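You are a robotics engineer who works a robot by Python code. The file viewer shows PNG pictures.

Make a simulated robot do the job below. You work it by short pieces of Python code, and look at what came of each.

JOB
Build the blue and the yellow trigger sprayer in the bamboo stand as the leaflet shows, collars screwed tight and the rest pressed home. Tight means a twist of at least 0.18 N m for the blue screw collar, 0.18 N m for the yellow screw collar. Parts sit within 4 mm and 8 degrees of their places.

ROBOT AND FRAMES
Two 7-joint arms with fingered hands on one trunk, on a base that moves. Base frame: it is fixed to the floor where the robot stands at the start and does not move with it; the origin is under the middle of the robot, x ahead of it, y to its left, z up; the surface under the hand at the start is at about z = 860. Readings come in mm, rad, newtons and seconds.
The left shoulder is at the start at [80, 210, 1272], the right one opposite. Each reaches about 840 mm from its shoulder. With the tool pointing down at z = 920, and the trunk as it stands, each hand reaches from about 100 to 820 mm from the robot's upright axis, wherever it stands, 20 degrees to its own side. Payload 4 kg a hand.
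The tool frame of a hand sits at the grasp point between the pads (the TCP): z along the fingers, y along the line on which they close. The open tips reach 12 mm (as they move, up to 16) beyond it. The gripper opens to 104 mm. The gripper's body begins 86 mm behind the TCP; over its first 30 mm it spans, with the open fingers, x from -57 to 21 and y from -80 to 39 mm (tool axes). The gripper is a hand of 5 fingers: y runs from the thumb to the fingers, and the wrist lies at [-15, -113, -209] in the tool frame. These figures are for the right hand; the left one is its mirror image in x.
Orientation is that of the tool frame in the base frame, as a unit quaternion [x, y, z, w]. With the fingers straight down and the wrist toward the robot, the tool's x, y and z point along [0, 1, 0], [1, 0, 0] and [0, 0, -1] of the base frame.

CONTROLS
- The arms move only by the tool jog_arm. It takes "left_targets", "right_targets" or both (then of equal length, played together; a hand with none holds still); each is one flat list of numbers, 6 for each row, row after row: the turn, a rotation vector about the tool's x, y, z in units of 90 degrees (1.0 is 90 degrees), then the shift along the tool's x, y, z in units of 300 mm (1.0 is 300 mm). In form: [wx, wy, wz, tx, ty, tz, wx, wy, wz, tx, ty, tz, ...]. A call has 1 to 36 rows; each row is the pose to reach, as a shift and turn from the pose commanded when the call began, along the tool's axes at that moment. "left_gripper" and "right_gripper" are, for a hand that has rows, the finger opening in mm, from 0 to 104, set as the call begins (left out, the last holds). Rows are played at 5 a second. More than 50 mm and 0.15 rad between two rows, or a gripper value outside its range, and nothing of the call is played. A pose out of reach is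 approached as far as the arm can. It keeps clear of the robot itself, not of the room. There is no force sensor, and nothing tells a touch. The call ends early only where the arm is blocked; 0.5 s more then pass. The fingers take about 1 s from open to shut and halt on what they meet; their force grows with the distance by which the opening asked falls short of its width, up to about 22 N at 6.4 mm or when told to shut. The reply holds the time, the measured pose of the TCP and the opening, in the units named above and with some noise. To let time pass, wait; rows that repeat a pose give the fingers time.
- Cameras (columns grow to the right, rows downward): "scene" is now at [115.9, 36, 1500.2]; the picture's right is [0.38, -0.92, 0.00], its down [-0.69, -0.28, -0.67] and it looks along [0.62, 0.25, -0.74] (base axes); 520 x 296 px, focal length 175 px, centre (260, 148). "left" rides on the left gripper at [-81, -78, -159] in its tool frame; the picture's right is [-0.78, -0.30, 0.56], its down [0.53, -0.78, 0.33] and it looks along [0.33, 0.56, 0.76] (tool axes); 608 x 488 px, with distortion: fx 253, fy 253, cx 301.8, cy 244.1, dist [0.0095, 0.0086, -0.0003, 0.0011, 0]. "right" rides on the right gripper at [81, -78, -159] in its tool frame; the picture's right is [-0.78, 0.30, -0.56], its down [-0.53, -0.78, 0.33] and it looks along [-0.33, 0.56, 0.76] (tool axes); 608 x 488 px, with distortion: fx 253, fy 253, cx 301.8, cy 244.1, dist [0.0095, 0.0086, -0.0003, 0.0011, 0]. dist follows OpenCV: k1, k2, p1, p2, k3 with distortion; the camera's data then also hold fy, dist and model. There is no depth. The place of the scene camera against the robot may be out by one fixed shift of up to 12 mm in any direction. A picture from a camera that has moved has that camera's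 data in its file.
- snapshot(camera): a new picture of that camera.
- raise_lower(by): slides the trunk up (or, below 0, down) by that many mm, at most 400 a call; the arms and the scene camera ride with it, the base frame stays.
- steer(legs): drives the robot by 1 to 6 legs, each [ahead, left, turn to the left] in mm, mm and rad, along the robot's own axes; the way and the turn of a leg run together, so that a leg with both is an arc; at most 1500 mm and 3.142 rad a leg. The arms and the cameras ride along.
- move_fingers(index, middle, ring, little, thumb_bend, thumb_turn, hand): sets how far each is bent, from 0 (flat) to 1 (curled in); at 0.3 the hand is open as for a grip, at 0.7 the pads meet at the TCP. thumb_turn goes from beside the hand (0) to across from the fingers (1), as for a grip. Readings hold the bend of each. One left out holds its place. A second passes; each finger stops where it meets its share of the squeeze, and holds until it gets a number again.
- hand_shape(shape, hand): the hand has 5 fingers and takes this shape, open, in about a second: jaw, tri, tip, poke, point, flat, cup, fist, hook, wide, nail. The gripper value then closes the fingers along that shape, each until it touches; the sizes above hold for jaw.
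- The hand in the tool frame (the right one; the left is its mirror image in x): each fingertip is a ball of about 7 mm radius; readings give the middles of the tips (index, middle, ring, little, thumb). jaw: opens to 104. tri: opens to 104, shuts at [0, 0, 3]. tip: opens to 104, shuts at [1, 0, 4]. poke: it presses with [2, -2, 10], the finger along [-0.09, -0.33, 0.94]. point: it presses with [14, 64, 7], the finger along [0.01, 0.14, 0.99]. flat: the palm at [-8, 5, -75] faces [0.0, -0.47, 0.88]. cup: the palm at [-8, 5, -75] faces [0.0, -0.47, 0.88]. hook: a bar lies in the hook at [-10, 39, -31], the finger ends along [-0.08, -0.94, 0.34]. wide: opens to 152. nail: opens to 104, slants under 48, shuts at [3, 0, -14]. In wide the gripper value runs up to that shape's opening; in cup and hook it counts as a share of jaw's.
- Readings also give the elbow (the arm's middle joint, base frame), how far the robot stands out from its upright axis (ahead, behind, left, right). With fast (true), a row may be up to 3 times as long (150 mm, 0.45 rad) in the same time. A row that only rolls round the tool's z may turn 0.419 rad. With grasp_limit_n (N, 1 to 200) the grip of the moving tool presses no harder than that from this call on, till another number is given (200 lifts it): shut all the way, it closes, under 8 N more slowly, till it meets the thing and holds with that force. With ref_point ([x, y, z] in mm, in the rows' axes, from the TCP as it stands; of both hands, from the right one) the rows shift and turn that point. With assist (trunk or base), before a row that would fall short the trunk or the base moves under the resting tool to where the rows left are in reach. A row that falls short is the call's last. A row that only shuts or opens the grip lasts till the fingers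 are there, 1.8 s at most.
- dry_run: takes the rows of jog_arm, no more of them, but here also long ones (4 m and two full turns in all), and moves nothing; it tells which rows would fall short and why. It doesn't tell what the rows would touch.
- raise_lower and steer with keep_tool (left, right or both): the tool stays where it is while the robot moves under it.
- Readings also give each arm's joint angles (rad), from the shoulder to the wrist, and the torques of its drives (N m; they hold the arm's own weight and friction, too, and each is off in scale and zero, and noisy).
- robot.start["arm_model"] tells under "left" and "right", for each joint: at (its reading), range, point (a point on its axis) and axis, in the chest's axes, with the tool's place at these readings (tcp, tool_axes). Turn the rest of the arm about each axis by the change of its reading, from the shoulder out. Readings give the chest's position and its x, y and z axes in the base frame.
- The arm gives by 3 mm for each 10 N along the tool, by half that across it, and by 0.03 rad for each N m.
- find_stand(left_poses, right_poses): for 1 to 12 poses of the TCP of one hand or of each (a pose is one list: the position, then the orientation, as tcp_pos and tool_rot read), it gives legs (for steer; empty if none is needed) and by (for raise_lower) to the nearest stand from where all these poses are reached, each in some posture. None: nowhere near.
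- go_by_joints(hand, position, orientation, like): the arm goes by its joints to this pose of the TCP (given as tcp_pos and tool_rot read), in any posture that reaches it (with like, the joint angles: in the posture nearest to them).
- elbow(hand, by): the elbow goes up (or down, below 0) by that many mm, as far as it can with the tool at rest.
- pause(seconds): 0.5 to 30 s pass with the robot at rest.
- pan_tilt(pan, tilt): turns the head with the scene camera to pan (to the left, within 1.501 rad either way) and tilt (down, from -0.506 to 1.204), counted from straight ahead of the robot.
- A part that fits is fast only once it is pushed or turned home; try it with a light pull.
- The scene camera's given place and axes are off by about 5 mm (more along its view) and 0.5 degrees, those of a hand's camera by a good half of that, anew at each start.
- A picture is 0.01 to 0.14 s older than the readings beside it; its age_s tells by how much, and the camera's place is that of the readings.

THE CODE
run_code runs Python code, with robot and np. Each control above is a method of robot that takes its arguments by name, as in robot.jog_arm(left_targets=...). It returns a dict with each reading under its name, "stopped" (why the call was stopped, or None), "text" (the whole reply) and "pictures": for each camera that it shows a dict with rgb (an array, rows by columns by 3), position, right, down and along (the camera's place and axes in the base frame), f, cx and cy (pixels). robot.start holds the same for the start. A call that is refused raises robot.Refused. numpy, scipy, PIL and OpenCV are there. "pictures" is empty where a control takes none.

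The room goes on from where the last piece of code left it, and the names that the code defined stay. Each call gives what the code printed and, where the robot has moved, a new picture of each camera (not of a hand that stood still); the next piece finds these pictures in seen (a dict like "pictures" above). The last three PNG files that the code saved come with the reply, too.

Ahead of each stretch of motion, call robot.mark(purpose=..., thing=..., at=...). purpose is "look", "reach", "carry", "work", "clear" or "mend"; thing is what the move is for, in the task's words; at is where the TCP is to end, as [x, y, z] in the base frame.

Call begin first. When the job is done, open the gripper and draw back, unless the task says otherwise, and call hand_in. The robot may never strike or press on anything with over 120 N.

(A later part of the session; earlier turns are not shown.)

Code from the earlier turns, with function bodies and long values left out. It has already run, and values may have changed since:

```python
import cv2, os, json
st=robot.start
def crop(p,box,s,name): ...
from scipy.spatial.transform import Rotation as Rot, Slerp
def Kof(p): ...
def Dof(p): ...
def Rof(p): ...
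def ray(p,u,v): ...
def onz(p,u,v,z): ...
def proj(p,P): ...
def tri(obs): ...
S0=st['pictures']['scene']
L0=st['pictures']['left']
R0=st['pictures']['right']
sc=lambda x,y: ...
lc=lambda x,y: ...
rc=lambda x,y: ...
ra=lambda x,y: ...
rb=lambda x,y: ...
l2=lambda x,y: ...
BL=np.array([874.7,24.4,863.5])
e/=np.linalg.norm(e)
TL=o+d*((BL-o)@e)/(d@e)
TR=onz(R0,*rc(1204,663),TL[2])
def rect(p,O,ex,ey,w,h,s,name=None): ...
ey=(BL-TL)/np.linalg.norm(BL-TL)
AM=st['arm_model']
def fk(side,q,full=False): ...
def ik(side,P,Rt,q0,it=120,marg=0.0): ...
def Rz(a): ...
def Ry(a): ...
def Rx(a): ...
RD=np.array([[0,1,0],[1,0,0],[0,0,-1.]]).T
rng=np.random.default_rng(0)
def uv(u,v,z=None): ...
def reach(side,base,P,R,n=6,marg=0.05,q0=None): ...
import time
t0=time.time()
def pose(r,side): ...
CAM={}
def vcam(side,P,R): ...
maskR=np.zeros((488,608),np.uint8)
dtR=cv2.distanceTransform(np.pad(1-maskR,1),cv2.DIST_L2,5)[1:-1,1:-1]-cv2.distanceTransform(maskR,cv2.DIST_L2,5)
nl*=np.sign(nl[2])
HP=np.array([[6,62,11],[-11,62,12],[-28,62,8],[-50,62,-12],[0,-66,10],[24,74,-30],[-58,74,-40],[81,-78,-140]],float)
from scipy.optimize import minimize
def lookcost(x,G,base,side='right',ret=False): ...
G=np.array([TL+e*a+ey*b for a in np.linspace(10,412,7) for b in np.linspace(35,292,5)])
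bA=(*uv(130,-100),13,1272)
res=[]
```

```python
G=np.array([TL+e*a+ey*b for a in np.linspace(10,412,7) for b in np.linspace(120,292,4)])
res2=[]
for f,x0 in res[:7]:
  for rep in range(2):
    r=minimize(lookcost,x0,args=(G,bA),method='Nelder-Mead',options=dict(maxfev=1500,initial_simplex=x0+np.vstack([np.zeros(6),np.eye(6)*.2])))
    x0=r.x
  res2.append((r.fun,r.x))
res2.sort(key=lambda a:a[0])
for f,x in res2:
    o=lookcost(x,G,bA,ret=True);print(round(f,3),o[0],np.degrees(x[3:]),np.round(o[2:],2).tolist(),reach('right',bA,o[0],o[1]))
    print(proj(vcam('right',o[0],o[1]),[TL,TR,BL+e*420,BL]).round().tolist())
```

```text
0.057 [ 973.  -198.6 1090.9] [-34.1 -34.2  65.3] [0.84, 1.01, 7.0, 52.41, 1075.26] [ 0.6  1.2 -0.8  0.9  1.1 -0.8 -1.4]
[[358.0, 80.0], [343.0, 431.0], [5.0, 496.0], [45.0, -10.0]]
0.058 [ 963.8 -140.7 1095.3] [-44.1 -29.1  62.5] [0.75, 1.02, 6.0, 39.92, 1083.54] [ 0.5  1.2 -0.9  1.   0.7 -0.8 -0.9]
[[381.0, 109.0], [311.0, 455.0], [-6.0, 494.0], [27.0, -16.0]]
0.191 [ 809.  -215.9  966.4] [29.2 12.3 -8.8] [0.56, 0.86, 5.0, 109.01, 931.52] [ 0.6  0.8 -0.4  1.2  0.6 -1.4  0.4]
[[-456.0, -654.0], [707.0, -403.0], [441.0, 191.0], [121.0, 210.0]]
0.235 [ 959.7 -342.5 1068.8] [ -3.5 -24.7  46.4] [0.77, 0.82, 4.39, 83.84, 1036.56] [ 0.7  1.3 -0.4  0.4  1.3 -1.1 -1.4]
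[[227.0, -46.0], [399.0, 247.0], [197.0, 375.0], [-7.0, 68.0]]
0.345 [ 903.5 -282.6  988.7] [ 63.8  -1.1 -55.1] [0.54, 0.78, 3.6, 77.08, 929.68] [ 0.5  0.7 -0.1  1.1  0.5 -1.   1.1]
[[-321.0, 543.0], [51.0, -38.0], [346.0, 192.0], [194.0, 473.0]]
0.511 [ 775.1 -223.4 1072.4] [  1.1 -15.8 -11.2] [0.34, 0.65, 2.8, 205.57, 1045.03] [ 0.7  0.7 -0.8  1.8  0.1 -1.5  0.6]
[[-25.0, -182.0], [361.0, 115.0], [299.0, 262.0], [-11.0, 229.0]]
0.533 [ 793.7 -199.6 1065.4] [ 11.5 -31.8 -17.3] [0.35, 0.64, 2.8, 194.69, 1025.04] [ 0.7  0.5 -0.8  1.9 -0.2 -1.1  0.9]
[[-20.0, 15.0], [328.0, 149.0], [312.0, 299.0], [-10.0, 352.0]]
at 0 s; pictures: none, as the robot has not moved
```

```python
last=dict(st); CMD={}; PICS=[]
def sync(*sides):
    for s in sides or ('left','right'): CMD[s]=pose(last,s)
sync()
def upd(r):
    last.update({k:v for k,v in r.items() if k!='pictures'})
    if r.get('stopped'): print('STOPPED:',r['stopped'])
    return r
def basepose():
    x,y,h=last['robot x, y, heading'];return (x,y,np.degrees(h),last['chest position'][2])
def snap(cam,n=1,tag=''):
    ps=[];rs=[]
    for i in range(n):
        r=upd(robot.snapshot(camera=cam));ps.append(r['pictures'][cam]);rs.append(r)
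    p=dict(ps[0]);p['rgb']=np.mean([a['rgb'] for a in ps],0).round().astype(np.uint8)
    for k in ['position','right','down','along']: p[k]=np.mean([a[k] for a in ps],0)
    p['cam']=cam;p['tag']=tag
    for s in ('left','right'):
        if s+'_tcp_pos' in rs[0]:
            p[s+'_pose']=(np.mean([r[s+'_tcp_pos'] for r in rs],0),Rot.from_quat([r[s+'_tool_rot'] for r in rs]).mean().as_matrix())
            p[s+'_tips']=np.mean([r[s+'_fingertips'] for r in rs],0)
    PICS.append(p);p['id']=len(PICS)-1;return p
def path(side,wps,v=45.,w=0.14,blend=40.,start=None,ease=True):
    P0,R0_=start or CMD[side];K=[(P0,R0_)]
    for wp in wps:
        K.append((np.array(wp[0],float),K[-1][1] if wp[1] is None else wp[1]))
    Ps=[K[0][0]];Rs=[K[0][1]];T=[0.]
    for i,(a,b) in enumerate(zip(K[:-1],K[1:])):
        vv=wps[i][2] if len(wps[i])>2 else v
        d=max(np.linalg.norm(b[0]-a[0])/vv,Rot.from_matrix(a[1].T@b[1]).magnitude()/w,1e-3)
        T.append(T[-1]+d);Ps.append(b[0]);Rs.append(b[1])
    T=np.array(T);Ps=np.array(Ps);sl=Slerp(T,Rot.from_matrix(np.array(Rs)))
    n=int(np.ceil(T[-1]-1e-6));n=max(n,1);ts=np.arange(1,n+1)*T[-1]/n
    if ease and n>=3:
        n+=1;wt=np.ones(n);wt[0]=wt[-1]=.5;ts=np.cumsum(wt)/wt.sum()*T[-1]
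    out=[]
    for t in ts:
        t=min(t,T[-1]);h=min(blend/v,t,T[-1]-t);tt=np.linspace(t-h,t+h,9)
        P=np.array([np.interp(tt,T,Ps[:,k]).mean() for k in range(3)])
        out.append((P,sl(t).as_matrix()))
    return out
def rows(side,poses):
    P0,R0_=CMD[side];o=[]
    for P,R in poses: o+=list(Rot.from_matrix(R0_.T@R).as_rotvec()/(np.pi/2))+list(R0_.T@(P-P0)/300)
    return [float(a) for a in o]
def err(side):
    P,R=pose(last,side);return P-CMD[side][0],np.degrees(Rot.from_matrix(R@CMD[side][1].T).as_rotvec())
def play(left=None,right=None,lg=None,rg=None,quiet=False,**kw):
    n=max(len(left or []),len(right or []))
    D={s:list(p)+[p[-1]]*(n-len(p)) for s,p in (('left',left),('right',right)) if p}
    nc=int(np.ceil(n/36));ch=int(np.ceil(n/nc))
    for i in range(0,n,ch):
        a=dict(kw)
        for s in D: a[s+'_targets']=rows(s,D[s][i:i+ch])
        if i==0:
            if lg is not None:a['left_gripper']=float(lg)
            if rg is not None:a['right_gripper']=float(rg)
        r=upd(robot.jog_arm(**a))
        if r['stopped']:
            print(r['text']);sync(*D);return r
        for s in D: CMD[s]=D[s][i:i+ch][-1]
    if not quiet:
        for s in D: print(s,'at',np.array(last[s+'_tcp_pos']),'err',*err(s),'open',last[s+'_opening'])
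    return r
def dry(left=None,right=None):
    a={}
    for s,p in (('left',left),('right',right)):
        if p:
            if len(p)>36: p=[p[i] for i in np.linspace(0,len(p)-1,36).round().astype(int)]
            a[s+'_targets']=rows(s,p)
    r=robot.dry_run(**a);print(r['text']);return r
def drive(x,y,h,**kw):
    x0,y0,h0,_=basepose();d=Rz(h0).T@np.array([x-x0,y-y0,0]);t=np.radians(h-h0)
    if abs(t)>1e-3:
        M=np.array([[np.sin(t),-(1-np.cos(t))],[1-np.cos(t),np.sin(t)]])/t;d[:2]=np.linalg.solve(M,d[:2])
    r=upd(robot.steer(legs=[[float(d[0]),float(d[1]),float(t)]],**kw));sync();print('base',np.round(basepose(),1));return r
def mark(p,t,at): robot.mark(purpose=p,thing=t,at=[float(a) for a in at])
Plook=np.array([958,-168,1095.]);Rlook=Rot.from_rotvec(np.radians([-39,-32,64])).as_matrix()@RD
print(lookcost(np.r_[Plook/100,np.radians([-39,-32,64])],G,bA,ret=True)[2:])
mark('look','leaflet',Plook)
r=drive(*uv(125,-100),13)
print(r['text'])
pp=path('right',[((850,-100,1170),Slerp([0,1],Rot.from_matrix([CMD['right'][1],Rlook]))(0.7).as_matrix()),(Plook,Rlook)])
dry(right=pp)
```

```text
(np.float64(0.8001166397594646), np.float64(0.9866699033644368), np.float64(7.0), np.float64(55.41136384127295), np.float64(1083.7700114427398))
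base [ 144.8  -69.4   12.8 1272.7]
t: 2.0
left_tcp_pos: [378.3, 376.8, 1178.6]
left_tool_rot: [0.623, 0.782, -0.001, 0.0]
left_opening: 103.5
left_shape: jaw
left_bend: [0.3, 0.3, 0.3, 0.3, 0.3, 0.97]
left_fingertips: [[-5.7, 58.2, 2.6], [10.8, 59.1, 4.3], [28.0, 60.1, -0.5], [43.5, 58.1, -19.5], [0.7, -59.2, 1.4]]
left_joint angles: [-1.555, -1.161, 2.517, 2.128, 1.428, -1.953, 0.222]
left_joint torques: [0.26, -9.2, 3.23, -0.57, -0.12, 0.76, -0.2]
left_elbow: [104.8, 408.1, 1137.8]
right_tcp_pos: [667.8, 47.6, 1172.2]
right_tool_rot: [0.624, 0.782, -0.002, 0.0]
right_opening: 103.7
right_shape: jaw
right_bend: [0.3, 0.3, 0.3, 0.3, 0.3, 0.97]
right_fingertips: [[5.2, 57.3, 3.4], [-10.8, 59.0, 4.1], [-28.0, 58.9, -0.4], [-42.7, 56.8, -19.2], [-0.1, -58.4, 1.4]]
right_joint angles: [-0.07, 1.22, -0.646, 1.536, 0.332, -2.016, 0.759]
right_joint torques: [0.05, 15.1, 2.18, 3.73, -0.5, 0.58, -0.08]
right_elbow: [541.5, -189.8, 1153.8]
trunk travel left (down, up): [-647.0, 193.0]
robot x, y, heading: [144.8, -69.4, 0.224]
stands out: [610.0, 270.0, 544.0, 278.0]
chest position: [150.7, -69.1, 1272.7]
chest axes: [[0.9748, 0.223, -0.0027], [-0.223, 0.9748, -0.0009], [0.0024, 0.0015, 1.0]]
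head pan, tilt: [0.391, 0.836]
every row is in reach
right fingertips at the last pose, as now bent (base frame): [[976.0, -113.0, 1093.0], [987.0, -117.0, 1105.0], [995.0, -121.0, 1120.0], [990.0, -123.0, 1144.0], [939.0, -224.0, 1090.0]]
at 2 s; pictures: scene, right, left
```

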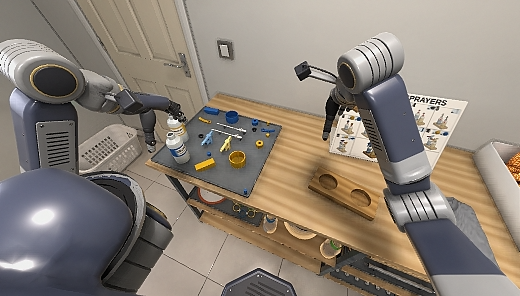

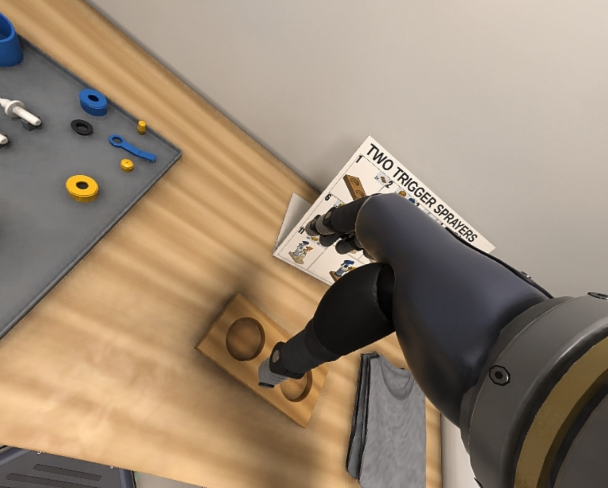

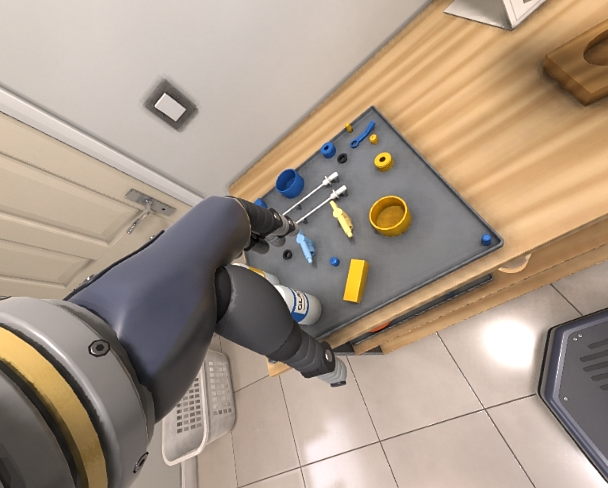

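```python
for p,c in ((L0,'left'),(R0,'right')):
    p['cam']=c;p['left_pose']=pose(st,'left');p['right_pose']=pose(st,'right');p['id']=len(PICS);PICS.append(p)
L1=snap('left',4);R1=snap('right',4);S1=snap('scene',4)
rr=[robot.snapshot(camera='left') for i in range(4)]
for r in rr: print(r['t'],r['left_tcp_pos'],r['left_tool_rot'],r['pictures']['left']['position'],r['robot x, y, heading'])
print(repr(rr[0]['left_tool_rot']),rr[0]['pictures']['left']['along'].tolist())
print(tri([(R0,*rc(474,52)),(R1,369.5,136)]),tri([(R0,*rc(1204,663)),(R1,495,248)]))
play(right=pp)
R2=snap('right',6)
rect(R2,TL,e,ey,425,305,3.5,'a.png');
```

```text
Traceback (most recent call last):
  File "code11", line 6, in <module>
    for r in rr: print(r['t'],r['left_tcp_pos'],r['left_tool_rot'],r['pictures']['left']['position'],r['robot x, y, heading'])
                       ~^^^^^
KeyError: 't'
at 2 s; pictures: none, as the robot has not moved
```

```python
print(rr[0].keys(),rr[0]['text'])
for r in rr: print(r['pictures']['left']['position'].tolist(),r['pictures']['left']['along'].tolist())
def snap(cam,n=1,tag=''):
    ps=[robot.snapshot(camera=cam)['pictures'][cam] for i in range(n)]
    p=dict(ps[0]);p['rgb']=np.mean([a['rgb'] for a in ps],0).round().astype(np.uint8)
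    for k in ['position','right','down','along']: p[k]=np.mean([a[k] for a in ps],0)
    p['cam']=cam;p['tag']=tag
    for s in ('left','right'):
        p[s+'_pose']=pose(last,s);p[s+'_tips']=np.array(last[s+'_fingertips']);p[s+'_cmd']=CMD[s]
    PICS.append(p);p['id']=len(PICS)-1;return p
for p in (L1,R1,S1):
    for s in ('left','right'): p[s+'_pose']=pose(last,s)
print(tri([(R0,*rc(474,52)),(R1,369.5,136)]),tri([(R0,*rc(1204,663)),(R1,495,248)]))
play(right=pp)
R2=snap('right',6)
rect(R2,TL,e,ey,425,305,3.5,'a.png');
```

```text
dict_keys(['stopped', 'text', 'taken', 'pictures']) taken
[321.8, 280.2, 1337.4] [0.4644, 0.4488, -0.7635]
[321.8, 280.2, 1337.4] [0.4644, 0.4488, -0.7635]
[321.8, 280.2, 1337.4] [0.4644, 0.4488, -0.7635]
[321.8, 280.2, 1337.4] [0.4644, 0.4488, -0.7635]
(array([1005.3,   70.4, 1129. ]), [0.4, 0.4]) (array([1127.5, -317.1, 1130.8]), [0.5, 0.5])
right at [ 957.9 -169.4 1094.7] err [-0.1 -1.4 -0.3] [ 0.3 -0.  -0.1] open 103.6
at 5 s; pictures: scene, right, a.png
```

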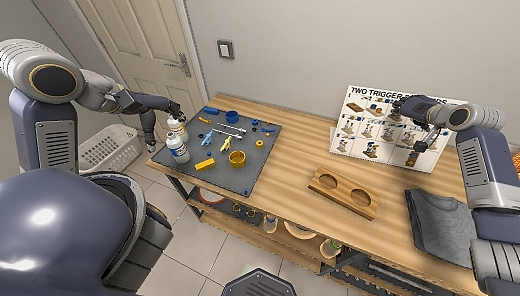

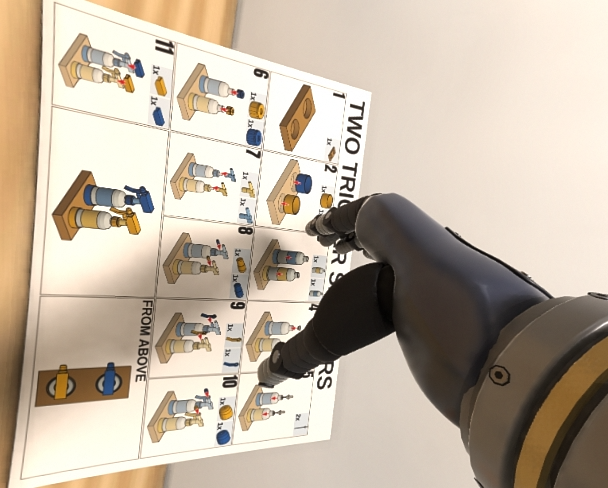

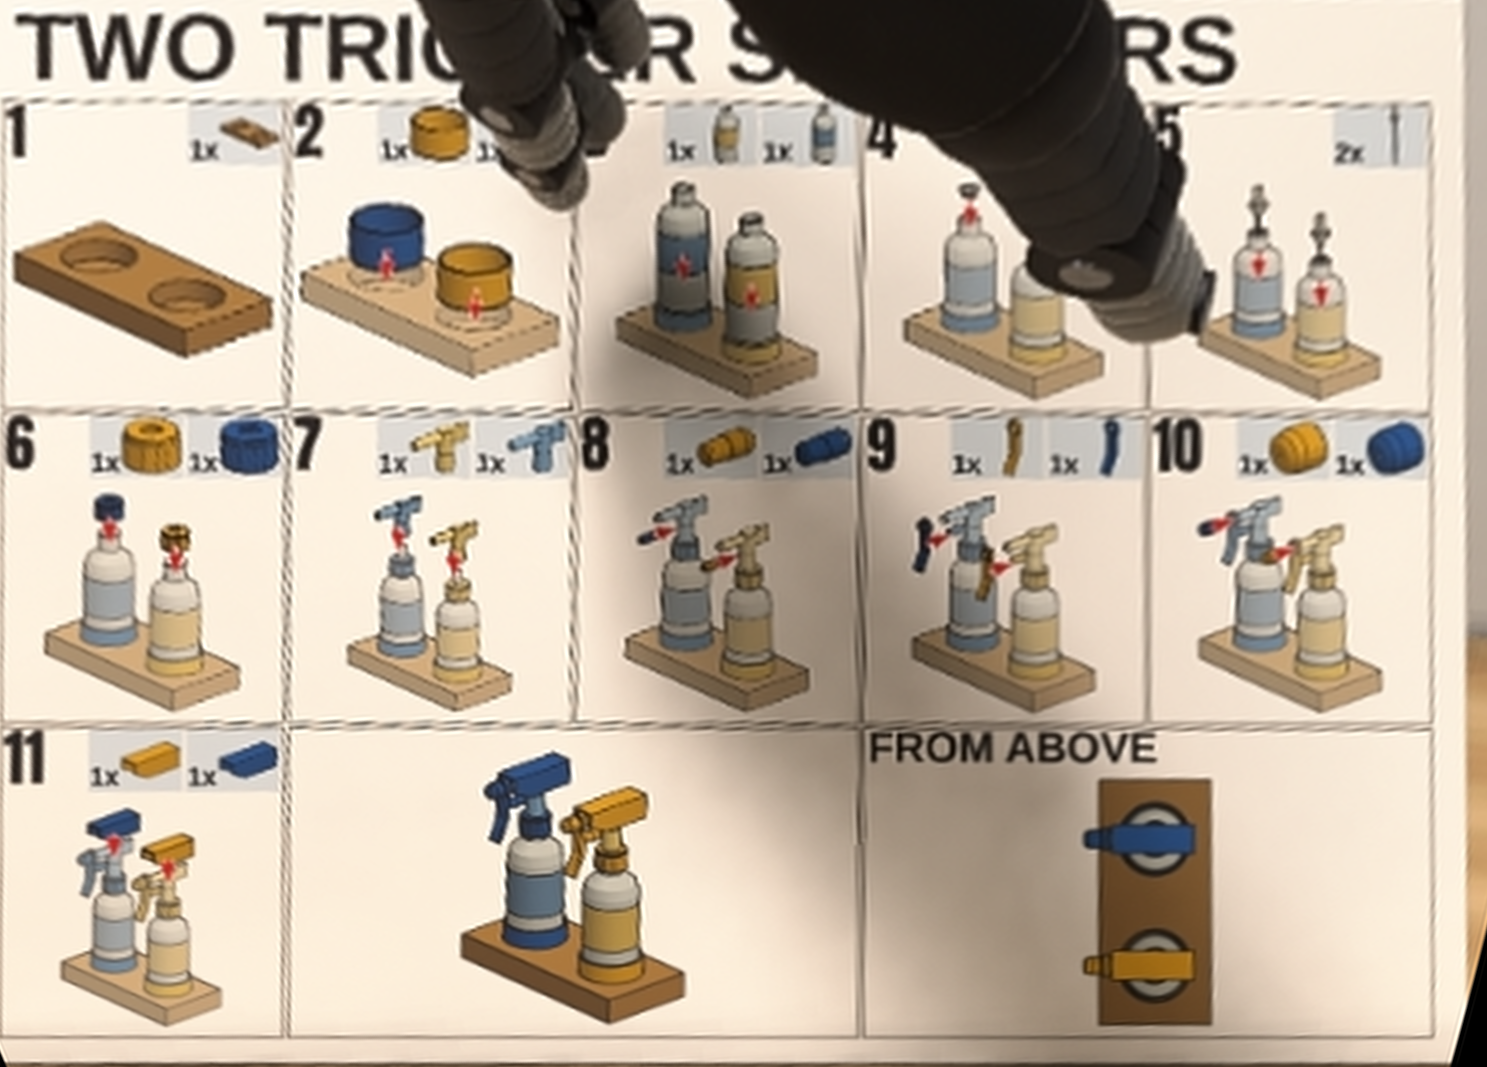

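```python
rect(R2,TL+e*160+ey*115,e,ey,170,92,9,'a.png');rect(R2,TL+e*245+ey*115,e,ey,170,92,9,'b.png')
rect(R2,TL+e*0+ey*205,e,ey,210,92,7,'c.png');
```

```text
at 5 s; pictures: a.png, b.png, c.png
```

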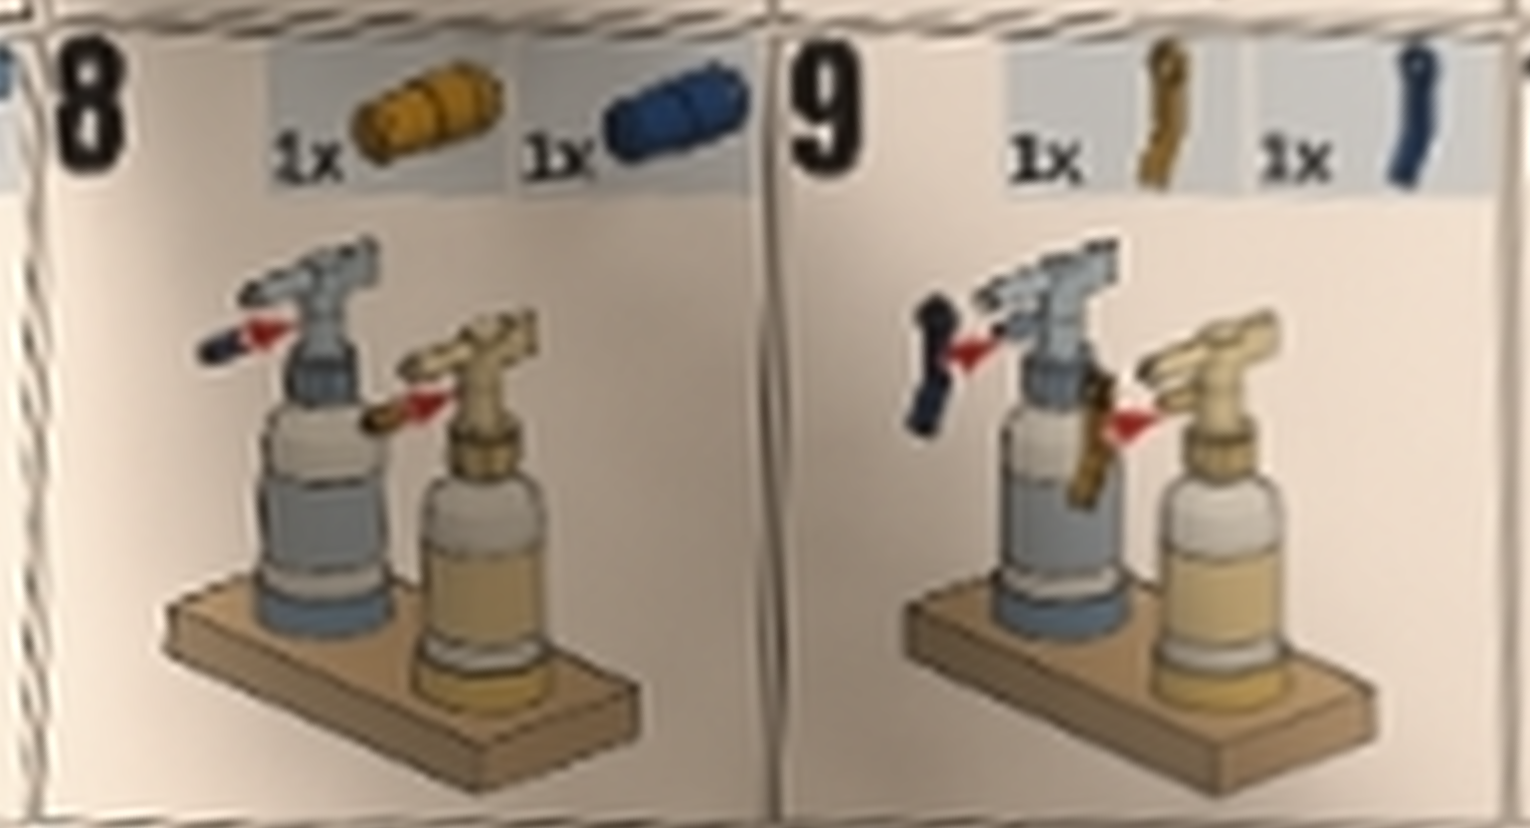

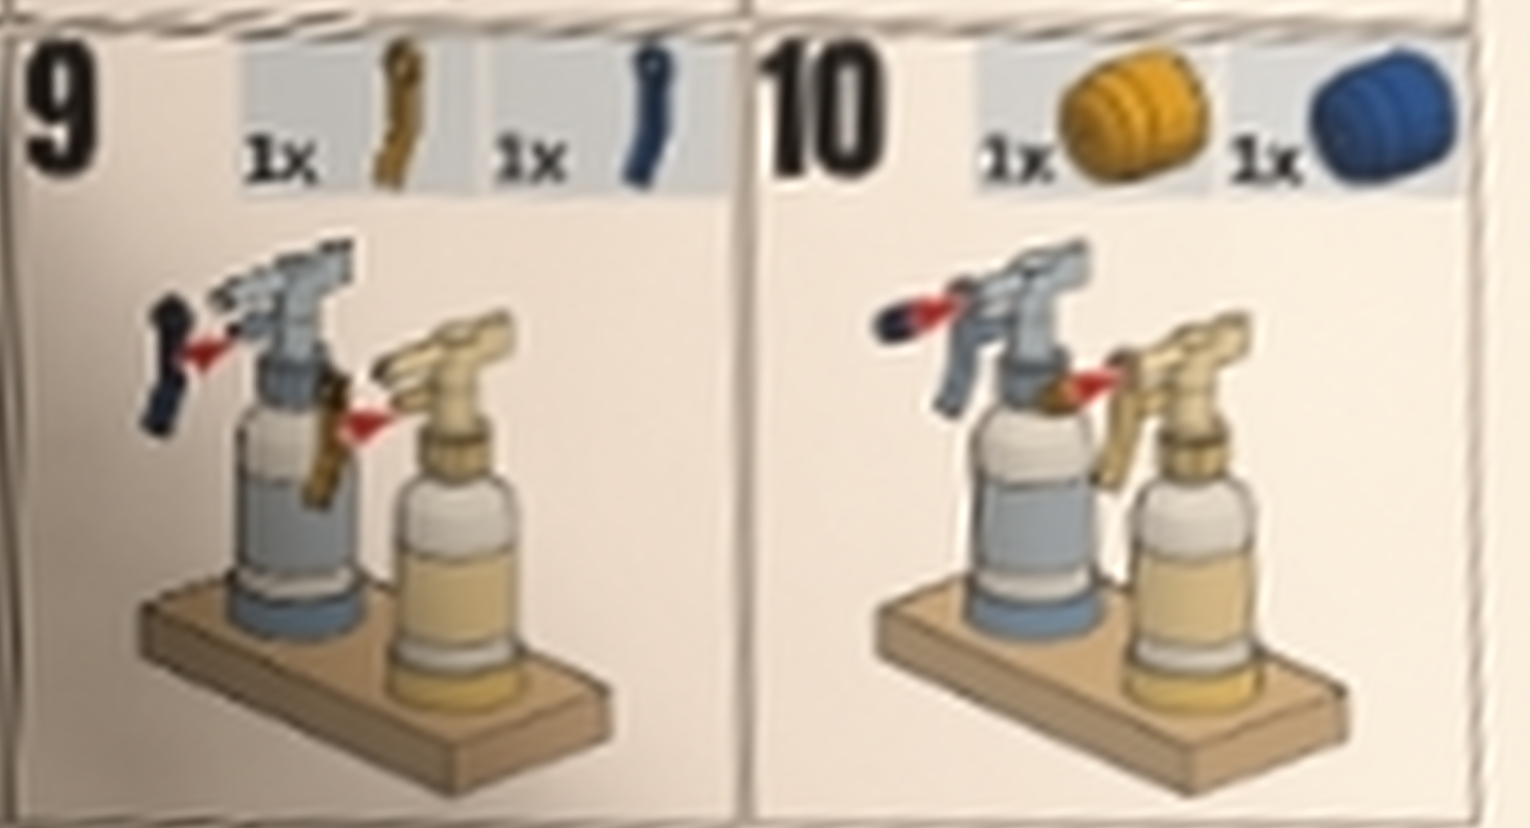

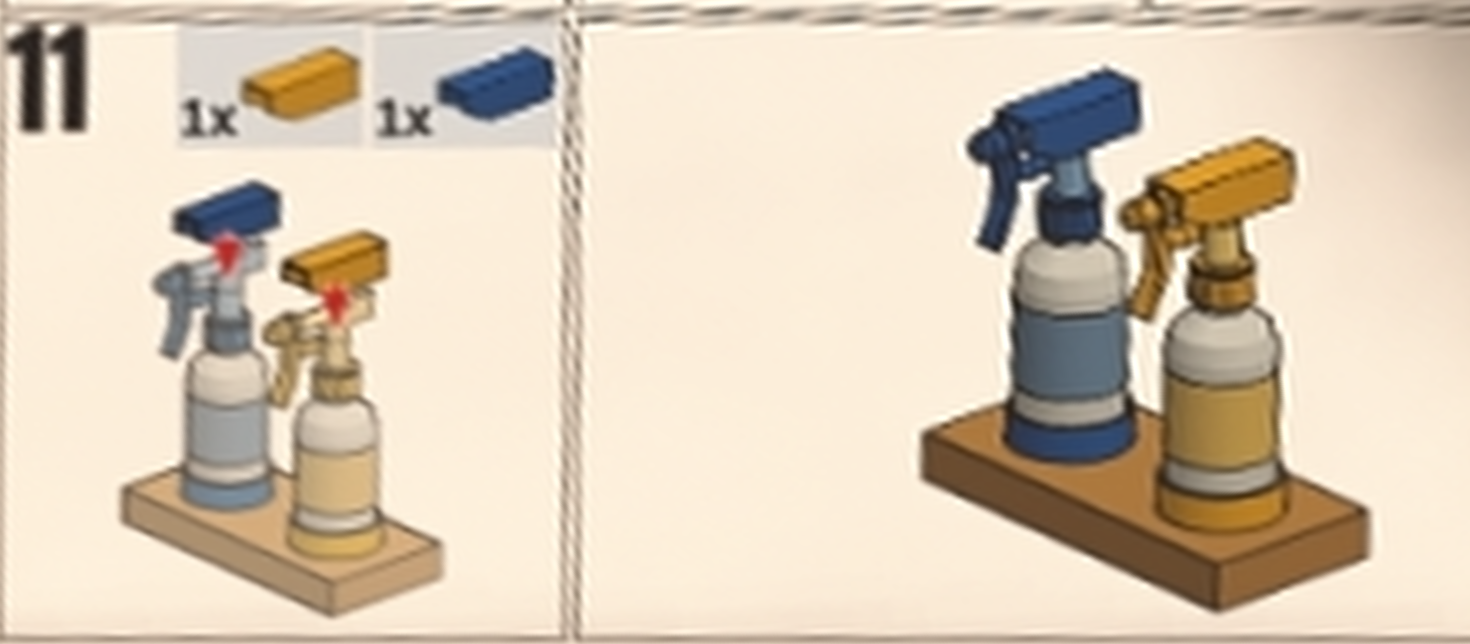

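```python
rect(R2,TL+e*0+ey*115,e,ey,170,92,9,'a.png');rect(R2,TL+e*245+ey*25,e,ey,170,92,9,'b.png')
rect(R2,TL+e*285+ey*215,e,ey,85,85,14,'c.png');
```

```text
at 5 s; pictures: a.png, b.png, c.png
```

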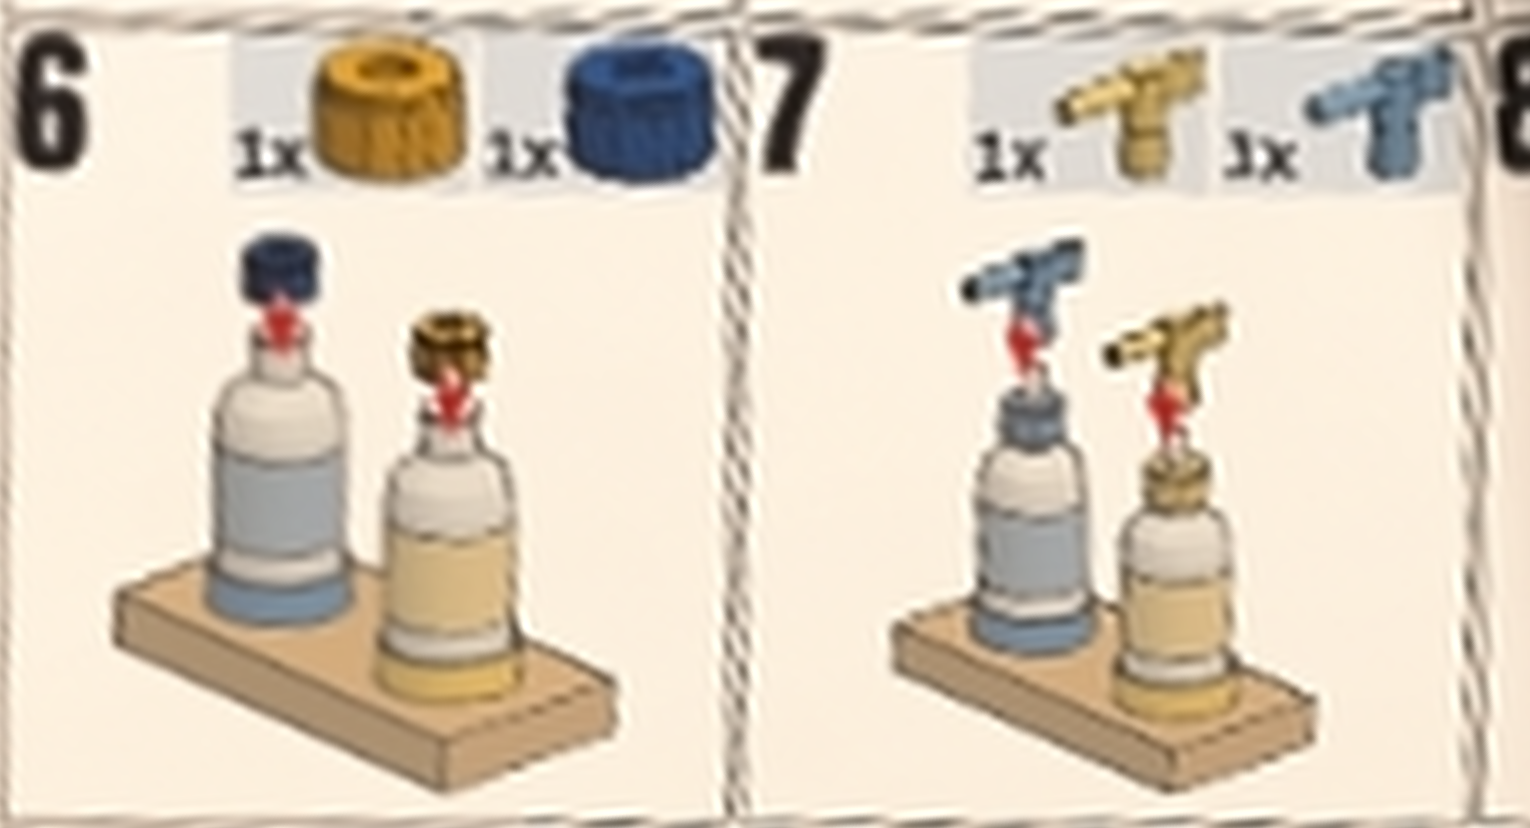

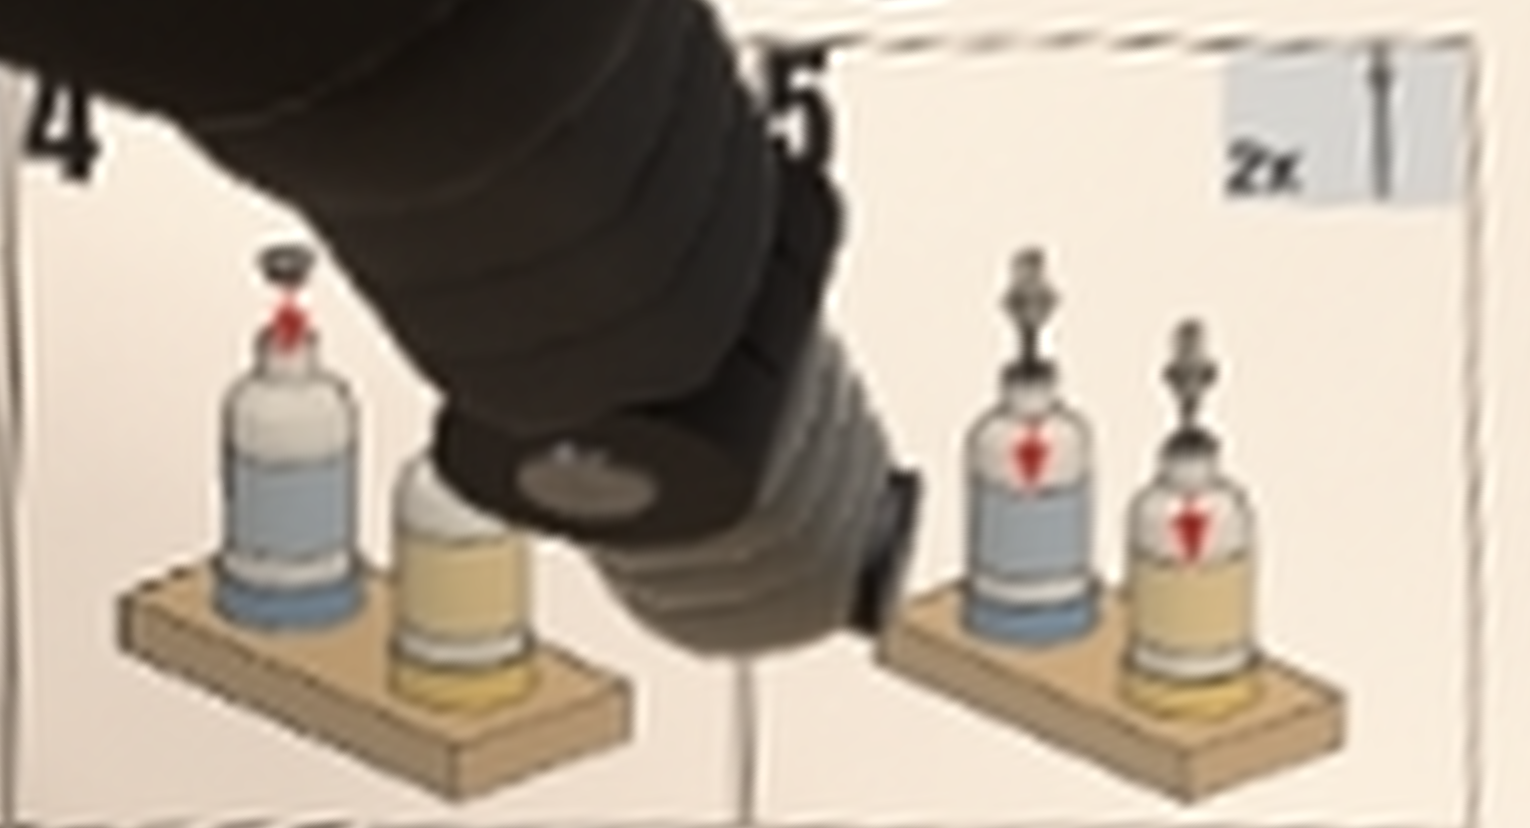

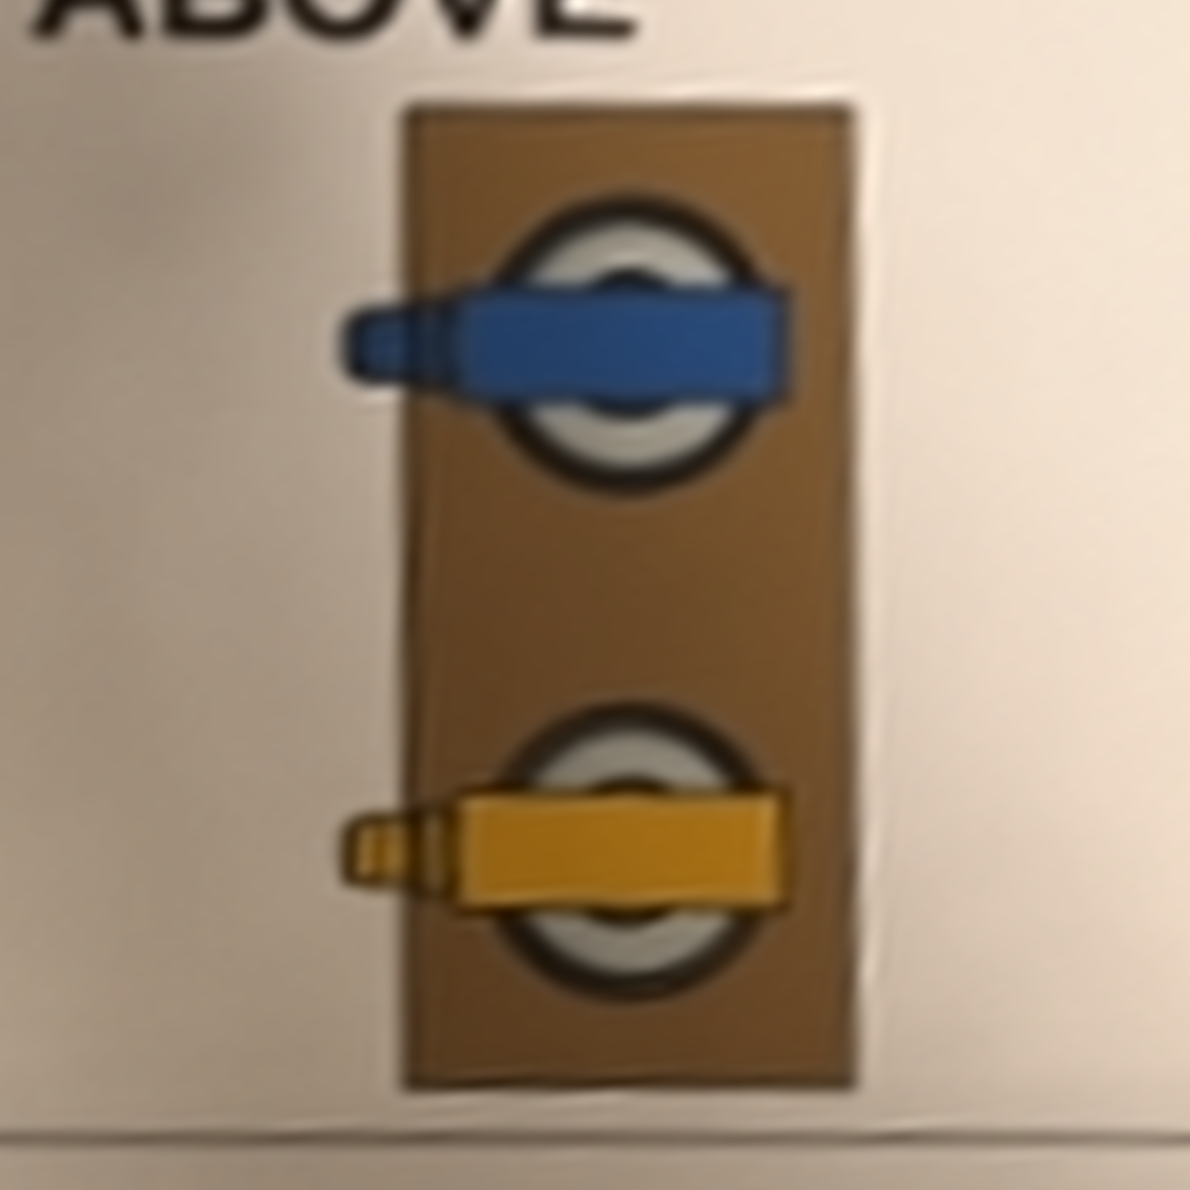

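```python
np.set_printoptions(precision=2)
for p in PICS:
    if p['cam']=='scene': continue
    P,R=p[p['cam']+'_pose'];print(p['id'],p['cam'],R.T@(p['position']-P),np.degrees(Rot.from_matrix(R.T@Rof(p)).as_rotvec()))
print(last['right_tcp_pos'],last['right_tool_rot'],type(last['right_tool_rot']))
print(last['text'])
S2=snap('scene',6)
crop(S2,(140,90,400,230),5,'a.png');crop(L1,(230,90,510,340),5,'b.png');crop(R1,(0,10,200,210),6,'c.png')
```

```text
0 left [ -81.43  -77.41 -159.48] [ -38.63  -38.38 -143.71]
1 right [  79.65  -77.1  -159.63] [-38.49  38.42 143.66]
2 left [ -81.73  -76.91 -158.58] [ -38.6   -38.33 -143.65]
3 right [  80.22  -77.12 -159.26] [-38.5   38.49 143.65]
5 right [  79.96  -76.92 -158.41] [-38.66  38.24 143.66]
[957.9, -169.4, 1094.7] [0.175, 0.898, -0.038, 0.402] <class 'list'>
t: 5.4
left_tcp_pos: [377.8, 376.6, 1178.7]
left_tool_rot: [0.623, 0.782, -0.001, 0.0]
left_opening: 103.5
left_shape: jaw
left_bend: [0.3, 0.3, 0.3, 0.3, 0.3, 0.97]
left_fingertips: [[-5.7, 58.2, 2.6], [10.8, 59.1, 4.3], [28.0, 60.1, -0.5], [43.5, 58.1, -19.5], [0.7, -59.2, 1.4]]
left_joint angles: [-1.555, -1.162, 2.519, 2.126, 1.429, -1.953, 0.222]
left_joint torques: [-0.52, -9.31, 2.95, -0.91, -0.16, 0.86, -0.14]
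left_elbow: [102.1, 407.7, 1137.1]
right_tcp_pos: [957.9, -169.4, 1094.7]
right_tool_rot: [0.175, 0.898, -0.038, 0.402]
right_opening: 103.6
right_shape: jaw
right_bend: [0.3, 0.3, 0.3, 0.3, 0.3, 0.97]
right_fingertips: [[5.2, 57.3, 3.4], [-10.8, 59.0, 4.1], [-28.0, 58.9, -0.4], [-42.7, 56.8, -19.2], [-0.1, -58.4, 1.4]]
right_joint angles: [0.527, 1.127, -0.768, 1.005, 0.846, -0.846, -1.143]
right_joint torques: [1.52, 16.87, 2.69, 6.38, -0.03, 1.07, 0.02]
right_elbow: [521.8, -348.1, 1128.9]
right joints allow a turn about the tool's z of: [2.793, -1.047]
trunk travel left (down, up): [-647.0, 193.0]
robot x, y, heading: [144.7, -69.4, 0.224]
stands out: [828.0, 270.0, 544.0, 426.0]
chest position: [150.2, -70.0, 1271.0]
chest axes: [[0.9748, 0.2232, -0.0024], [-0.2232, 0.9748, -0.0005], [0.0022, 0.001, 1.0]]
head pan, tilt: [0.391, 0.836]
at 5 s; pictures: a.png, b.png, c.png
```

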